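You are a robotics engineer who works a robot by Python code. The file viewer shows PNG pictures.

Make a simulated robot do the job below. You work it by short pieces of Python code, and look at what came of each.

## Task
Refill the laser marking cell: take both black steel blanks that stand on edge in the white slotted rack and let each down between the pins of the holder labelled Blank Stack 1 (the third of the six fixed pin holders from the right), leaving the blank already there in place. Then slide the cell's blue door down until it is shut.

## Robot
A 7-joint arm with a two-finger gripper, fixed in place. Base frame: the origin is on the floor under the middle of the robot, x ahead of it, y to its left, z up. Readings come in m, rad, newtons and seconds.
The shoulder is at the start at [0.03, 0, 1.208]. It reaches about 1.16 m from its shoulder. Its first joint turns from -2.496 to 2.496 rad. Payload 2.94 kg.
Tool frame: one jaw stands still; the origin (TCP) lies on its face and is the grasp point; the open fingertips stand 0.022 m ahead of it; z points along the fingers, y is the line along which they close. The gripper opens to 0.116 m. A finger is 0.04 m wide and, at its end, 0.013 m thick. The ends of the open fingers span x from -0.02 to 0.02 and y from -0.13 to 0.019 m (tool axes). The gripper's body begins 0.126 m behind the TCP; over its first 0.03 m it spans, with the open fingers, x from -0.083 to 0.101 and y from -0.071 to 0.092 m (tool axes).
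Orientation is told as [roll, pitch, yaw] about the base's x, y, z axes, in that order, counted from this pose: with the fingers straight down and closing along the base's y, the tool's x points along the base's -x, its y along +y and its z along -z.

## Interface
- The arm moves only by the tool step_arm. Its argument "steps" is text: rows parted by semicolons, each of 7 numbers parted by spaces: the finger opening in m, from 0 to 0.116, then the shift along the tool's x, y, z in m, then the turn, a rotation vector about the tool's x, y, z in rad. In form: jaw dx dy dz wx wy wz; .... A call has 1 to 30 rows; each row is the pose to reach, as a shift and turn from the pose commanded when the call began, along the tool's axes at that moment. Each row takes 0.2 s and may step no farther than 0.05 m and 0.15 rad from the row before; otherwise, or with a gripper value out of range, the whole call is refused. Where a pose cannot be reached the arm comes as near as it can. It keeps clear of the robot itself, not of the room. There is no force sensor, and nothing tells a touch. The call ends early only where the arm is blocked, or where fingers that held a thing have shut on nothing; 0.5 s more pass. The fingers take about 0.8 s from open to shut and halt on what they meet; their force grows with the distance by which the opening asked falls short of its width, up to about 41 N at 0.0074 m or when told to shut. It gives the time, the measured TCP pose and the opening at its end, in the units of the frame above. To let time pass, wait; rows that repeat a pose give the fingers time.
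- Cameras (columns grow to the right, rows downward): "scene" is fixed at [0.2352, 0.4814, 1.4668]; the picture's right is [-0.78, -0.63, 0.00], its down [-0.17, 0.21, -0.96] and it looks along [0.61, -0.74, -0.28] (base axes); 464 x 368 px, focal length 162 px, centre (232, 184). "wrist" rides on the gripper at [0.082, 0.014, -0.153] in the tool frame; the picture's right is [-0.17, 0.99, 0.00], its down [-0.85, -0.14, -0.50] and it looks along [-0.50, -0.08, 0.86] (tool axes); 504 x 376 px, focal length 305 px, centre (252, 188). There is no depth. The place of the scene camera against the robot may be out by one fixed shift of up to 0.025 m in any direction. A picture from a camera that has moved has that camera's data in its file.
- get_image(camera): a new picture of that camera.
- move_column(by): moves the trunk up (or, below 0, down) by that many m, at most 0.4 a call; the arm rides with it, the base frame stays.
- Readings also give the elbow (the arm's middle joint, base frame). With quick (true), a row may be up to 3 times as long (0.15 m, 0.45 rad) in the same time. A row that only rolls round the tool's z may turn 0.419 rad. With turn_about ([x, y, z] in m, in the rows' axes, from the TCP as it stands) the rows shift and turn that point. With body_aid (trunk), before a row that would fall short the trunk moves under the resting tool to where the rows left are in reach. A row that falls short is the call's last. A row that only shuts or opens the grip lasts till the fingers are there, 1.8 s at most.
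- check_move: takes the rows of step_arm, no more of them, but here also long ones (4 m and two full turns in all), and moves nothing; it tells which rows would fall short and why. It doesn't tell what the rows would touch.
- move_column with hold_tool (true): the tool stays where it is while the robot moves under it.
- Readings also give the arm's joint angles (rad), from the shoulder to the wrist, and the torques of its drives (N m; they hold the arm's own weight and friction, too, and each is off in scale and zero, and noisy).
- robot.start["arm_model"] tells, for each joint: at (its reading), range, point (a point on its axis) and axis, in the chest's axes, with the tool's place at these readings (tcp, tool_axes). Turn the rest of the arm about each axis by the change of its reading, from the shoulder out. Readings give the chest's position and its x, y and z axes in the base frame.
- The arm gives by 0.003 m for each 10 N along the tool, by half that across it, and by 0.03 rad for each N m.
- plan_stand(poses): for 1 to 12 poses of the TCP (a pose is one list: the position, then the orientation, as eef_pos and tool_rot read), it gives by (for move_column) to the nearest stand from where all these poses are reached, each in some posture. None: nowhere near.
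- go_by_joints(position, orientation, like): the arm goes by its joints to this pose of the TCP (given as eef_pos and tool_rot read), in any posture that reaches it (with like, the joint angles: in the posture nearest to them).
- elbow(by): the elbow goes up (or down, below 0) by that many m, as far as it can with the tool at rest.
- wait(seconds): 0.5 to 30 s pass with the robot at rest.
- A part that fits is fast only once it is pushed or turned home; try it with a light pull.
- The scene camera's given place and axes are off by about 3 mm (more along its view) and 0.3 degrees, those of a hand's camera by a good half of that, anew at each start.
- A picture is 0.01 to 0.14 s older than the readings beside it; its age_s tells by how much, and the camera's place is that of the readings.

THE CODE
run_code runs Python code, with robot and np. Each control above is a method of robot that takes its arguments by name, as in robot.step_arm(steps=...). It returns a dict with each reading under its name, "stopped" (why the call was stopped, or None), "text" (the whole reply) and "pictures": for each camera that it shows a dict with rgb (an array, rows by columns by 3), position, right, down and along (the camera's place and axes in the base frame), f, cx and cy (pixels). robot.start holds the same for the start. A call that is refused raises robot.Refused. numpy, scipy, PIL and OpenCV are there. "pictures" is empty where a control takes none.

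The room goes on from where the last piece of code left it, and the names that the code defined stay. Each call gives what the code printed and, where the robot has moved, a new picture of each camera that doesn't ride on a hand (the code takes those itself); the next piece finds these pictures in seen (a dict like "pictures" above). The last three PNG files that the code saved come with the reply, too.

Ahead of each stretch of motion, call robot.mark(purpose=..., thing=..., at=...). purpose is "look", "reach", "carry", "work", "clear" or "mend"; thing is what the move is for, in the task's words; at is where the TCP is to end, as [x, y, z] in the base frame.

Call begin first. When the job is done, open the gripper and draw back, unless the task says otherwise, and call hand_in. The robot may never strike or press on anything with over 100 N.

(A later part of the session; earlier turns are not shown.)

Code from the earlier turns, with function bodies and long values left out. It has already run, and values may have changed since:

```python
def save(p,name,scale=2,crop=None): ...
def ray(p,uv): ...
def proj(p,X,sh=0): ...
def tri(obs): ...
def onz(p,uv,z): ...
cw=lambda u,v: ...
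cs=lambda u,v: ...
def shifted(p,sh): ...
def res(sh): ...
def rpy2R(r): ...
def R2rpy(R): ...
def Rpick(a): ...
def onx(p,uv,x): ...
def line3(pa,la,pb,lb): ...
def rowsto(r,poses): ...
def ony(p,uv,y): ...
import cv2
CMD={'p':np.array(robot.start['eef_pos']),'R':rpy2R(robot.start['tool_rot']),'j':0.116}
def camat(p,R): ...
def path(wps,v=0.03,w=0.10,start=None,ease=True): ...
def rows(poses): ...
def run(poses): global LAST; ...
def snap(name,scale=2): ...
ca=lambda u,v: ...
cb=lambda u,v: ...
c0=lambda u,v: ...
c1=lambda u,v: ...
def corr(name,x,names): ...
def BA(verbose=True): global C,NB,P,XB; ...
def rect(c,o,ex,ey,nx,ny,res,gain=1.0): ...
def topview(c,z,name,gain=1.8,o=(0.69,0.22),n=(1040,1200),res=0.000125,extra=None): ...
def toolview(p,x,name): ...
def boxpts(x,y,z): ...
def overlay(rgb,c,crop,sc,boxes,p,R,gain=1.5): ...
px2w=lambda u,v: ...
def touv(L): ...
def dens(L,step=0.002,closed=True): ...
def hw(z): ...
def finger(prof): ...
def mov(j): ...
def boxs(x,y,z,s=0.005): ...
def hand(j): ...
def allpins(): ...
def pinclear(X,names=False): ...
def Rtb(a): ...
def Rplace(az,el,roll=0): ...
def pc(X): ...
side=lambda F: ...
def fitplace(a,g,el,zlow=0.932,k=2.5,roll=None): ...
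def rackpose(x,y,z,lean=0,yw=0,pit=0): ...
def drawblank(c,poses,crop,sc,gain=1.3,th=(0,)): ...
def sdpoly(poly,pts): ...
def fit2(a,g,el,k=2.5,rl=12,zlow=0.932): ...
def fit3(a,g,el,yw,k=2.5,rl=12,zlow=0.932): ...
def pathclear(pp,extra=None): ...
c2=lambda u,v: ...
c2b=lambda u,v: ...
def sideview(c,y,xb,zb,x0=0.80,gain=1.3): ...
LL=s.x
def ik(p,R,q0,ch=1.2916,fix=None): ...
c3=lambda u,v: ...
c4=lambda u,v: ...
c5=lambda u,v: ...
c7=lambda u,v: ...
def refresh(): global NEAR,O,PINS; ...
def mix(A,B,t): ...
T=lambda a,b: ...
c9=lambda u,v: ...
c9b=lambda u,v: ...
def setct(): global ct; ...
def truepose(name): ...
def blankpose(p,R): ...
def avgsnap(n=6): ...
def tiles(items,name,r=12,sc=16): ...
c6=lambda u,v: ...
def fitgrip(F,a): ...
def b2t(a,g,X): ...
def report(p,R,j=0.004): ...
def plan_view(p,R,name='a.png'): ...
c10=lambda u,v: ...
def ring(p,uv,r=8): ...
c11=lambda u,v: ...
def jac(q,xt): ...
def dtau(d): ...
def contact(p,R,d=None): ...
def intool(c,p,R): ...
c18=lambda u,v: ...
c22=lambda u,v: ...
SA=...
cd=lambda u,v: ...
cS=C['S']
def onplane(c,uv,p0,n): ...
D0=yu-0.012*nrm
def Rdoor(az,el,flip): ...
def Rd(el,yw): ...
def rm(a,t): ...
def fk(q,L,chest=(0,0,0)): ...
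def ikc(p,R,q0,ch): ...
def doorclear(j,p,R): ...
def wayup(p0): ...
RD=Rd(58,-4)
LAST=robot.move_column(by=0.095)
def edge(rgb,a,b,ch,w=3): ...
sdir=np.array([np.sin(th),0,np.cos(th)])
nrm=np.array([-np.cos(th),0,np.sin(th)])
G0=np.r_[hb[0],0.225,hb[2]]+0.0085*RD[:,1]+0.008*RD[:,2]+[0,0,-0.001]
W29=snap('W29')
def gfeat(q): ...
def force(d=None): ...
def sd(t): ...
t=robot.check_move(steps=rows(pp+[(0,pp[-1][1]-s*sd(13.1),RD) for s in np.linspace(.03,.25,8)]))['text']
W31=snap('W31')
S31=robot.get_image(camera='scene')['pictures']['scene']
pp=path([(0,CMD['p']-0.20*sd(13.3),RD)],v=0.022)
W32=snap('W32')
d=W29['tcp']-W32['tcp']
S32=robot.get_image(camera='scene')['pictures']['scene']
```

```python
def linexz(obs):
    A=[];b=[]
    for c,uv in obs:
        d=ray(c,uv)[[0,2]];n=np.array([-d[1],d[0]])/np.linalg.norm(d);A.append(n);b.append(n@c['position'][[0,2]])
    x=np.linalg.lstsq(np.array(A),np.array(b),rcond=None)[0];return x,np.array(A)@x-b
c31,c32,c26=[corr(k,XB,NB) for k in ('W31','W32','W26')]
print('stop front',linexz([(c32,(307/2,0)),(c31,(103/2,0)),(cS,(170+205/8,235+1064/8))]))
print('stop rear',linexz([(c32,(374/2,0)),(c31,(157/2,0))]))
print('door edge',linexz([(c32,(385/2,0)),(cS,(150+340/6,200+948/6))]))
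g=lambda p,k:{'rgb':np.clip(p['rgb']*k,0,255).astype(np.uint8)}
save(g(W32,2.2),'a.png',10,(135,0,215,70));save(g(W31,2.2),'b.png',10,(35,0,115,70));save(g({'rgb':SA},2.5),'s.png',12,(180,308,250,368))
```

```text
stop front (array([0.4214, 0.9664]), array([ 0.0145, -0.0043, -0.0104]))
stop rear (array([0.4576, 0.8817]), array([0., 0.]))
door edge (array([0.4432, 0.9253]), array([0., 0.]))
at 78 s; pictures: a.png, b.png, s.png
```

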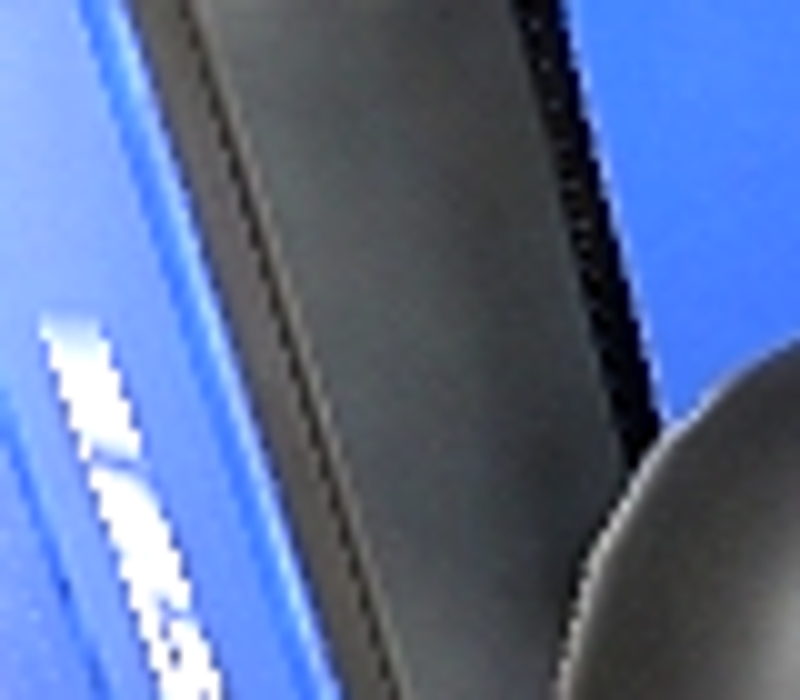

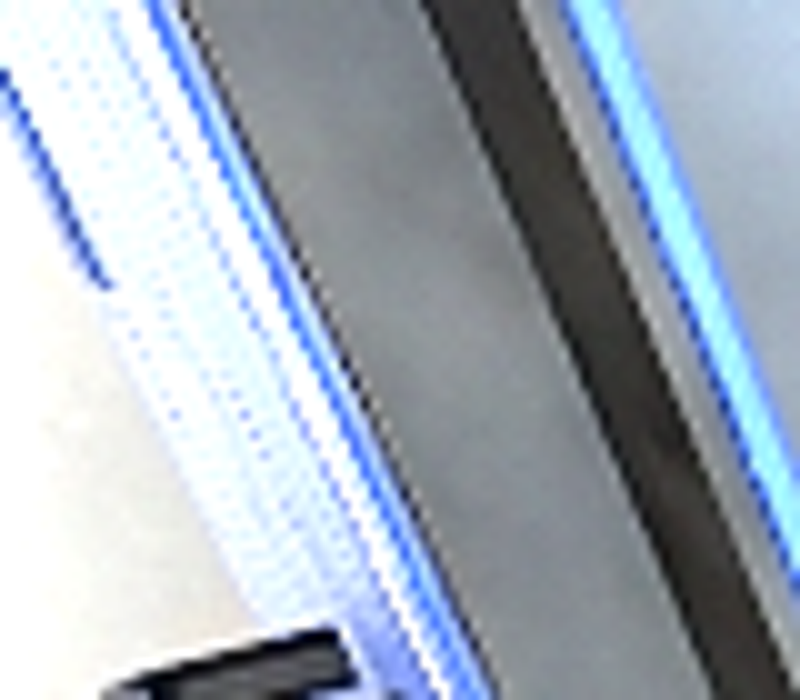

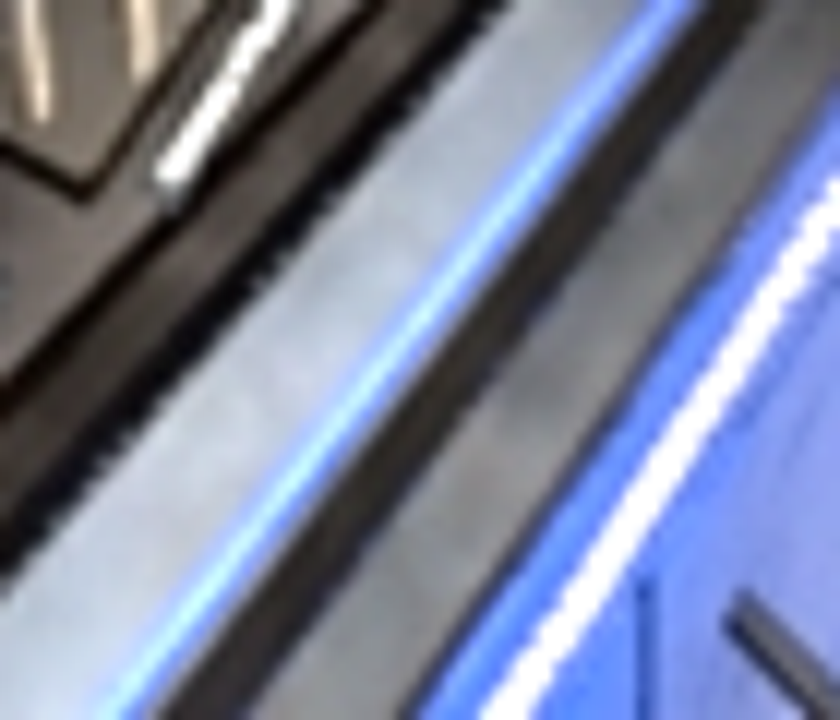

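```python
print('stop front',linexz([(c32,(153.2,0)),(c31,(53.3,0)),(cS,(180+400/12,368))]),'rear',linexz([(c32,(186.2,0)),(c31,(77,0)),(cS,(180+245/12,368))]))
for st in (0.024,0.011,0.010,0.009):
    r=run(path([(0,CMD['p']-st*sd(13.2),RD)],v=0.006,ease=False));F=force();lag=(np.array(r['eef_pos'])-CMD['p'])@sdir
    print('travel %.4f lag %.4f'%(np.linalg.norm(W29['tcp']-r['eef_pos']),lag))
    if r['stopped'] or F@sdir>17 or lag>0.0075: break
W33=snap('W33');save(g(W33,2.0),'a.png',8,(120,0,230,80))
```

```text
stop front (array([0.433 , 0.8801]), array([ 0., -0., -0.])) rear (array([0.4553, 0.8878]), array([ 0.0008,  0.    , -0.0008]))
t 79.3 pos [0.4176, 0.2256, 0.9791] err [-0.0018  0.0012  0.004 ] roterr [-0.0029 -0.0013 -0.0031] w 0.0124 
 q [-0.962, 0.374, 0.499, 0.586, 0.428, -0.387, 1.192] tau [0.24, 1.85, 1.32, 9.38, 1.41, 4.44, 0.03] elbow [0.3383, 0.1847, 1.4381] chest [0.0023, 0.0033, 1.3874]
F up-slope 11.6 out 0.8 y 2.8 [ 0.2 17.9  3.3  8.6  1.5  4.9  0. ]
travel 0.6518 lag 0.0035
t 79.9 pos [0.417, 0.225, 0.9702] err [0.0001 0.0006 0.0058] roterr [-0.0058  0.0008 -0.0042] w 0.0124 
 q [-0.983, 0.38, 0.506, 0.581, 0.421, -0.384, 1.204] tau [0.52, 10.04, 2.14, 13.07, 1.1, 7.19, 0.16] elbow [0.3363, 0.1874, 1.4341] chest [0.0005, 0.0017, 1.3867]
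F up-slope 18.6 out 2.4 y 2.9 [ 0.5 26.   4.1 12.3  1.2  7.7  0.2]
travel 0.6606 lag 0.0057
at 80 s; pictures: scene, W33.png, a.png
```

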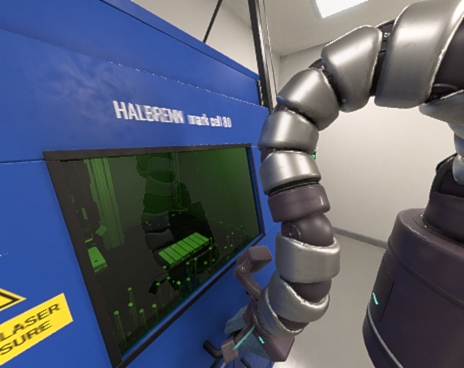

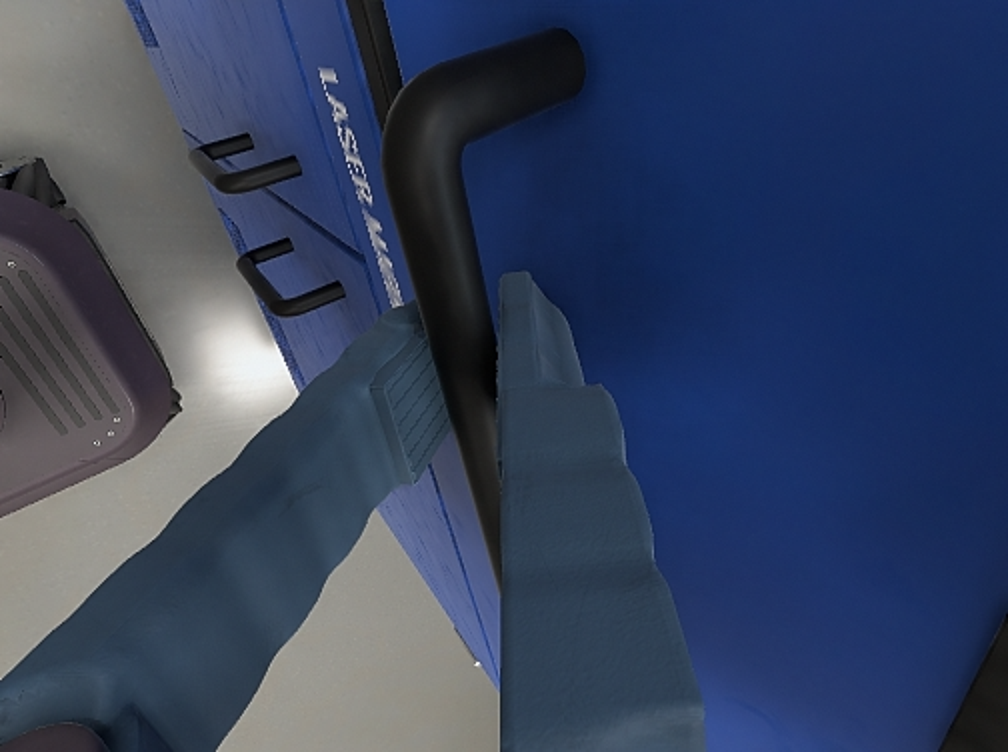

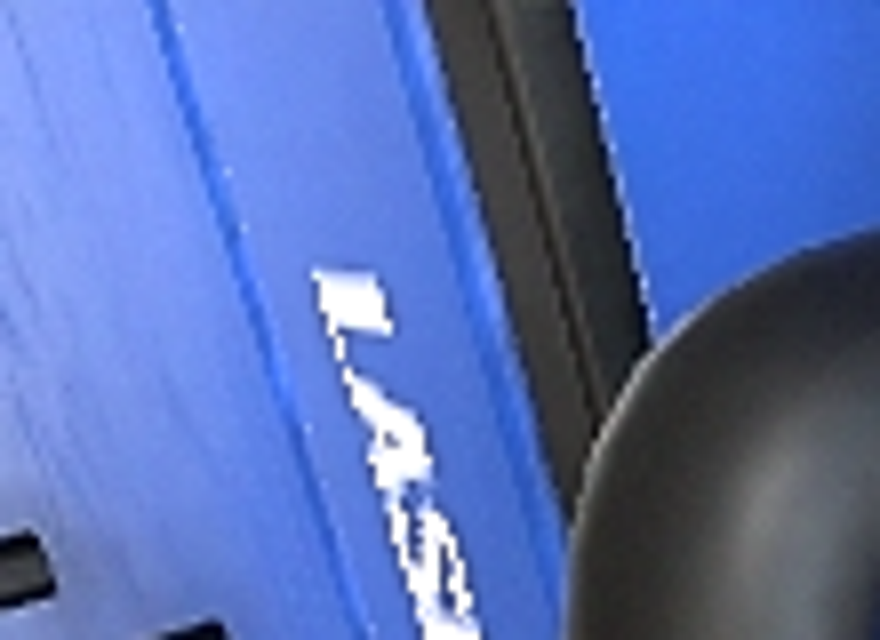

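```python
S33=robot.get_image(camera='scene')['pictures']['scene']
r=run(path([(0,CMD['p']-0.005*sd(13.2),RD)],v=0.003,ease=False));F=force();print('travel %.4f lag %.4f'%(np.linalg.norm(W29['tcp']-r['eef_pos']),(np.array(r['eef_pos'])-CMD['p'])@sdir))
W34=snap('W34');save(g(W34,2.0),'a.png',8,(120,0,230,80));S34=robot.get_image(camera='scene')['pictures']['scene']
def shift(a,b,box=(20,85,200,200)):
    f=lambda p:p['rgb'][box[1]:box[3],box[0]:box[2]].astype(np.float32).mean(2);A=f(a);return cv2.phaseCorrelate(A,f(b),cv2.createHanningWindow(A.shape[::-1],cv2.CV_32F))
print(shift(S32,S33),shift(S33,S34))
```

```text
t 80.5 pos [0.417, 0.225, 0.9702] err [0.0013 0.0006 0.0107] roterr [-0.0058  0.0008 -0.0032] w 0.0124 
 q [-0.99, 0.38, 0.506, 0.578, 0.428, -0.382, 1.203] tau [-0.12, 32.33, 4.86, 24.95, 2.07, 14.92, 0.08] elbow [0.3391, 0.1881, 1.4318] chest [0.0007, 0.0021, 1.3881]
F up-slope 35.8 out 4.7 y 3.9 [-0.1 48.4  6.8 24.3  2.1 15.4  0.1]
travel 0.6606 lag 0.0107
((4.1466676366333814, 16.749550608468027), 0.568378807703654) ((-0.009791595775055839, 0.006065122042066662), 0.990886025428772)
at 81 s; pictures: scene, W34.png, a.png
```

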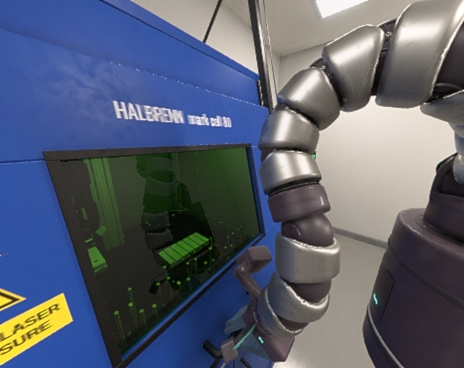

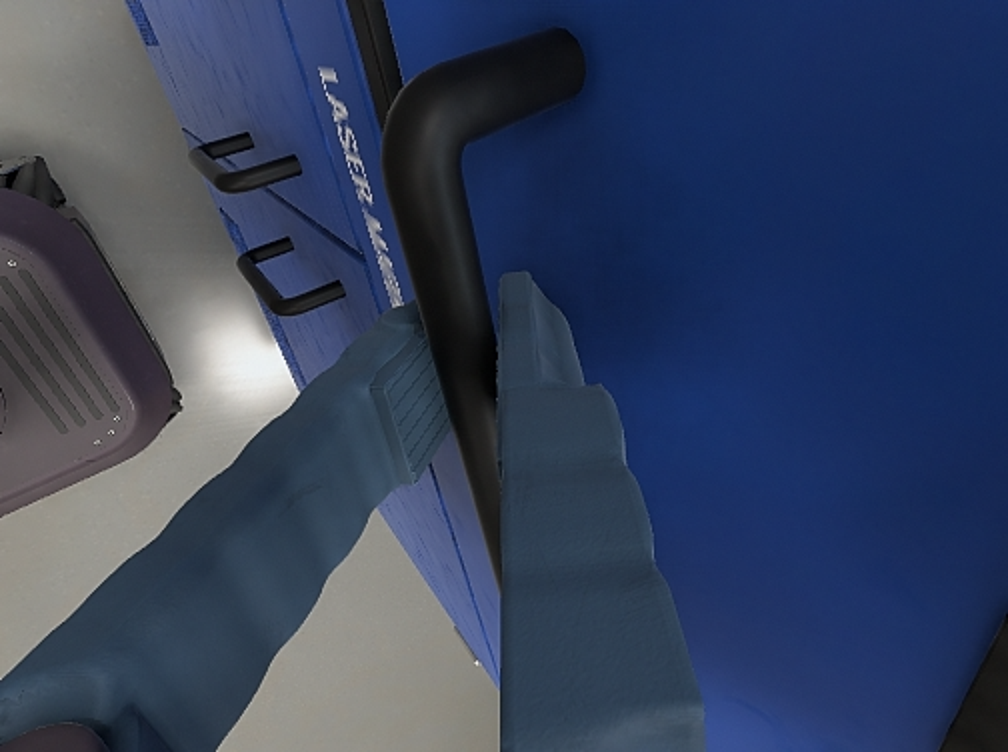

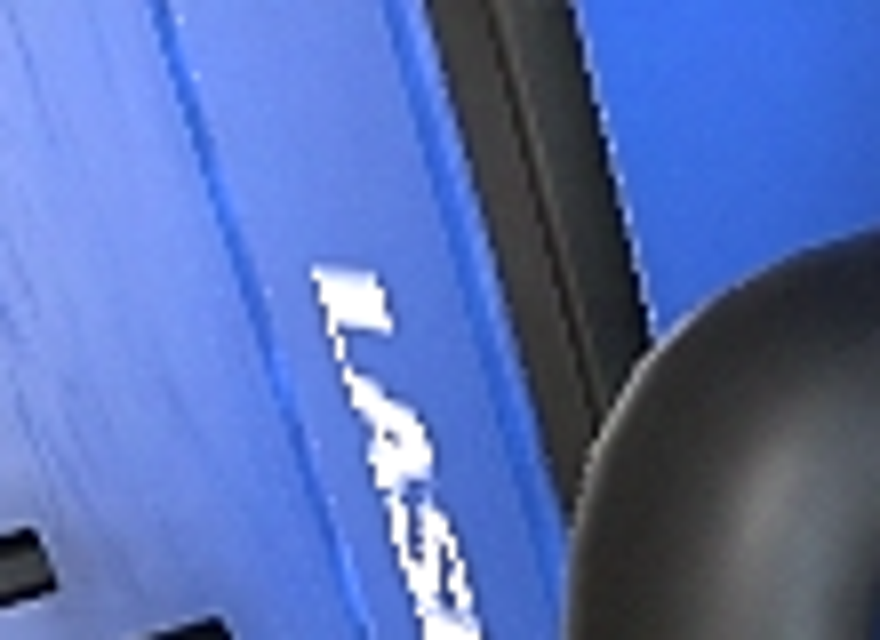

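```python
pu=CMD['p']+0.009*sd(13.2);st=dict(j=0.03,p=pu,R=RD)
for el,yw,dy,back,out in [(58,-14,0.0,0.11,0),(58,-18,0.0,0.12,0),(58,-22,-0.02,0.12,0),(66,-12,0.0,0.11,0.015),(72,-8,0.0,0.10,0.03),(72,-14,0.0,0.10,0.03),(78,-8,0,0.09,0.05),(78,-14,-0.02,0.09,0.05)]:
    RE=Rd(el,yw);w=[(0.05,pu-0.04*RD[:,2]+0.004*RD[:,1],mix(RD,RE,0.3)),(0.08,pu-back*RD[:,2]+[0,dy,0]+out*nrm,RE)]
    pp=[(0,pu,RD),(0.03,pu,RD)]+path(w,v=0.022,start=st);q=np.array(LAST['joint angles']);D=[]
    for j,p,R in pp:
        q,e=ik(p,R,q,1.387);D.append(np.linalg.norm(fk(q,LL,np.array([0.002,0,1.387]))[2]-cS['position'],axis=1).min())
    X=p+np.vstack(list(hand(j).values()))@R.T
    print(el,yw,dy,q.round(2),'cam %.2f door %.3f'%(min(D),((X-D0)@nrm).min()),robot.check_move(steps=rows(pp))['text'][:90])
```

```text
58 -14 0.0 [-1.17  0.29  0.59  0.6   0.83 -0.46  0.99] cam 0.20 door 0.091 every row is in reach
58 -18 0.0 [-1.28  0.28  0.62  0.57  0.95 -0.47  0.92] cam 0.18 door 0.097 every row is in reach
58 -22 -0.02 [-1.29  0.28  0.63  0.56  1.   -0.48  0.9 ] cam 0.18 door 0.097 every row is in reach
66 -12 0.0 [-1.08  0.26  0.54  0.6   0.95 -0.4   0.89] cam 0.21 door 0.107 every row is in reach
72 -8 0.0 [-0.96  0.26  0.47  0.61  0.97 -0.34  0.87] cam 0.22 door 0.117 every row is in reach
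72 -14 0.0 [-1.1   0.26  0.53  0.57  1.13 -0.36  0.73] cam 0.20 door 0.117 every row is in reach
78 -8 0 [-0.94  0.26  0.43  0.6   1.13 -0.29  0.76] cam 0.23 door 0.115 every row is in reach
78 -14 -0.02 [-1.01  0.26  0.49  0.58  1.21 -0.33  0.65] cam 0.22 door 0.115 every row is in reach
at 81 s; pictures: scene
```

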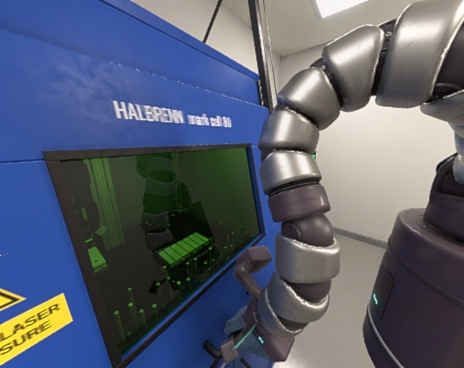

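```python
RE=Rd(67,-12);pe=pu-0.12*RD[:,2]+0.02*nrm
w=[(0.05,pu-0.04*RD[:,2]+0.004*RD[:,1],mix(RD,RE,0.3)),(0.09,pe,RE)]
pp=[(0,pu,RD),(0.03,pu,RD)]+path(w,v=0.022,start=st);t=robot.check_move(steps=rows(pp))['text'];print(t);assert 'every row' in t
robot.mark(purpose='clear',thing="handle of the cell's blue door",at=list(map(float,pe)))
run(pp);force();W35=snap('W35');S35=robot.get_image(camera='scene')['pictures']['scene'];save(S35,'s.png',3);print(shift(S34,S35))
```

```text
every row is in reach
t 83.8 pos [0.3351, 0.2335, 1.0757] err [0.0002 0.0007 0.0013] roterr [ 0.0005 -0.0006  0.0008] w 0.0902 
 q [-1.073, 0.251, 0.504, 0.611, 1.016, -0.393, 0.911] tau [-0.63, -13.91, -2.39, 2.05, -0.21, -0.77, 0.01] elbow [0.3025, 0.2043, 1.5417] chest [0.0009, 0.0015, 1.3876]
F up-slope -0.9 out -1.2 y 0.4 [-0.6  0.1  0.7  1.7 -0.2 -0.5  0. ]
((-0.0013974430505641067, 0.020431121734354463), 0.8395835449077464)
at 84 s; pictures: scene, W35.png, s.png
```

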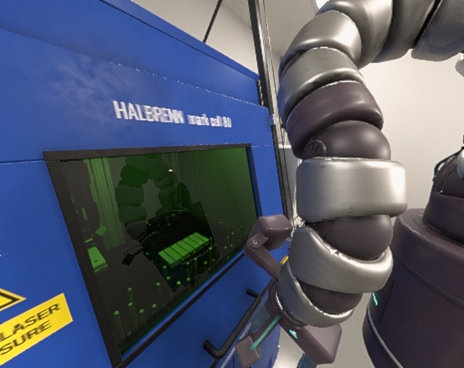

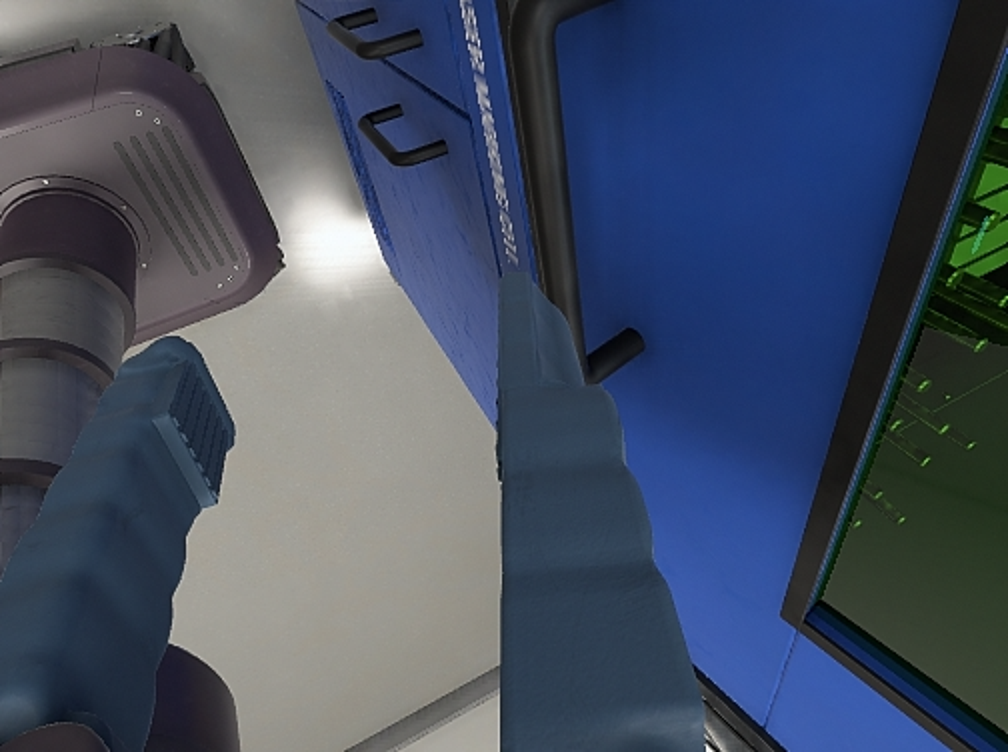

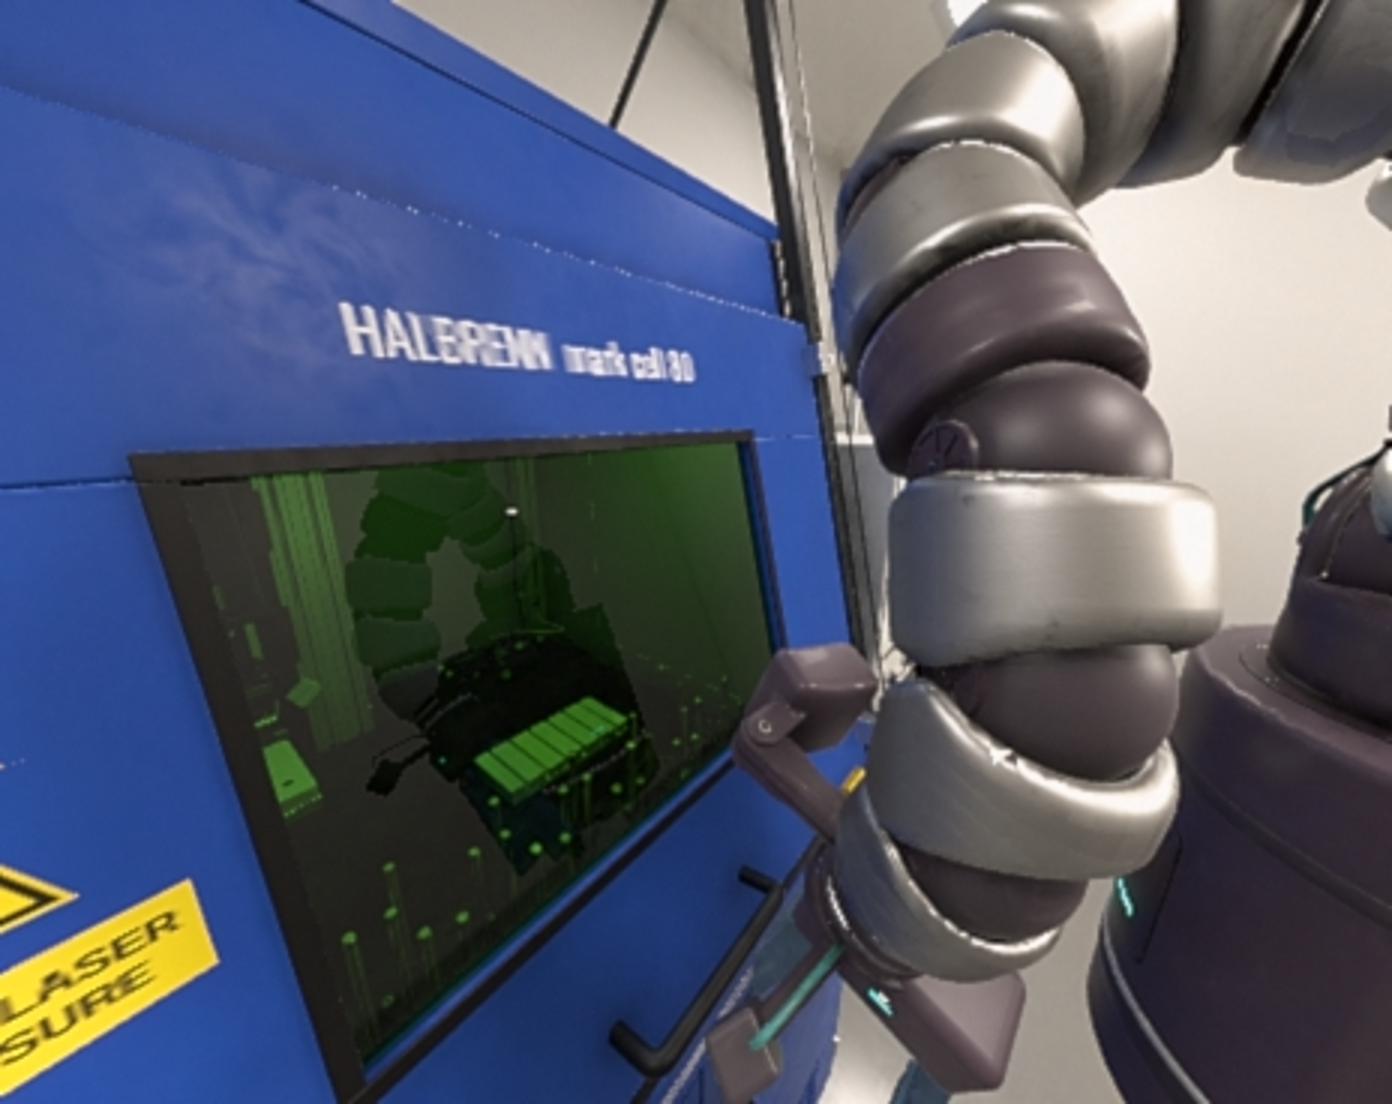

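Request:
hand_in()

```text
Handed in.
```

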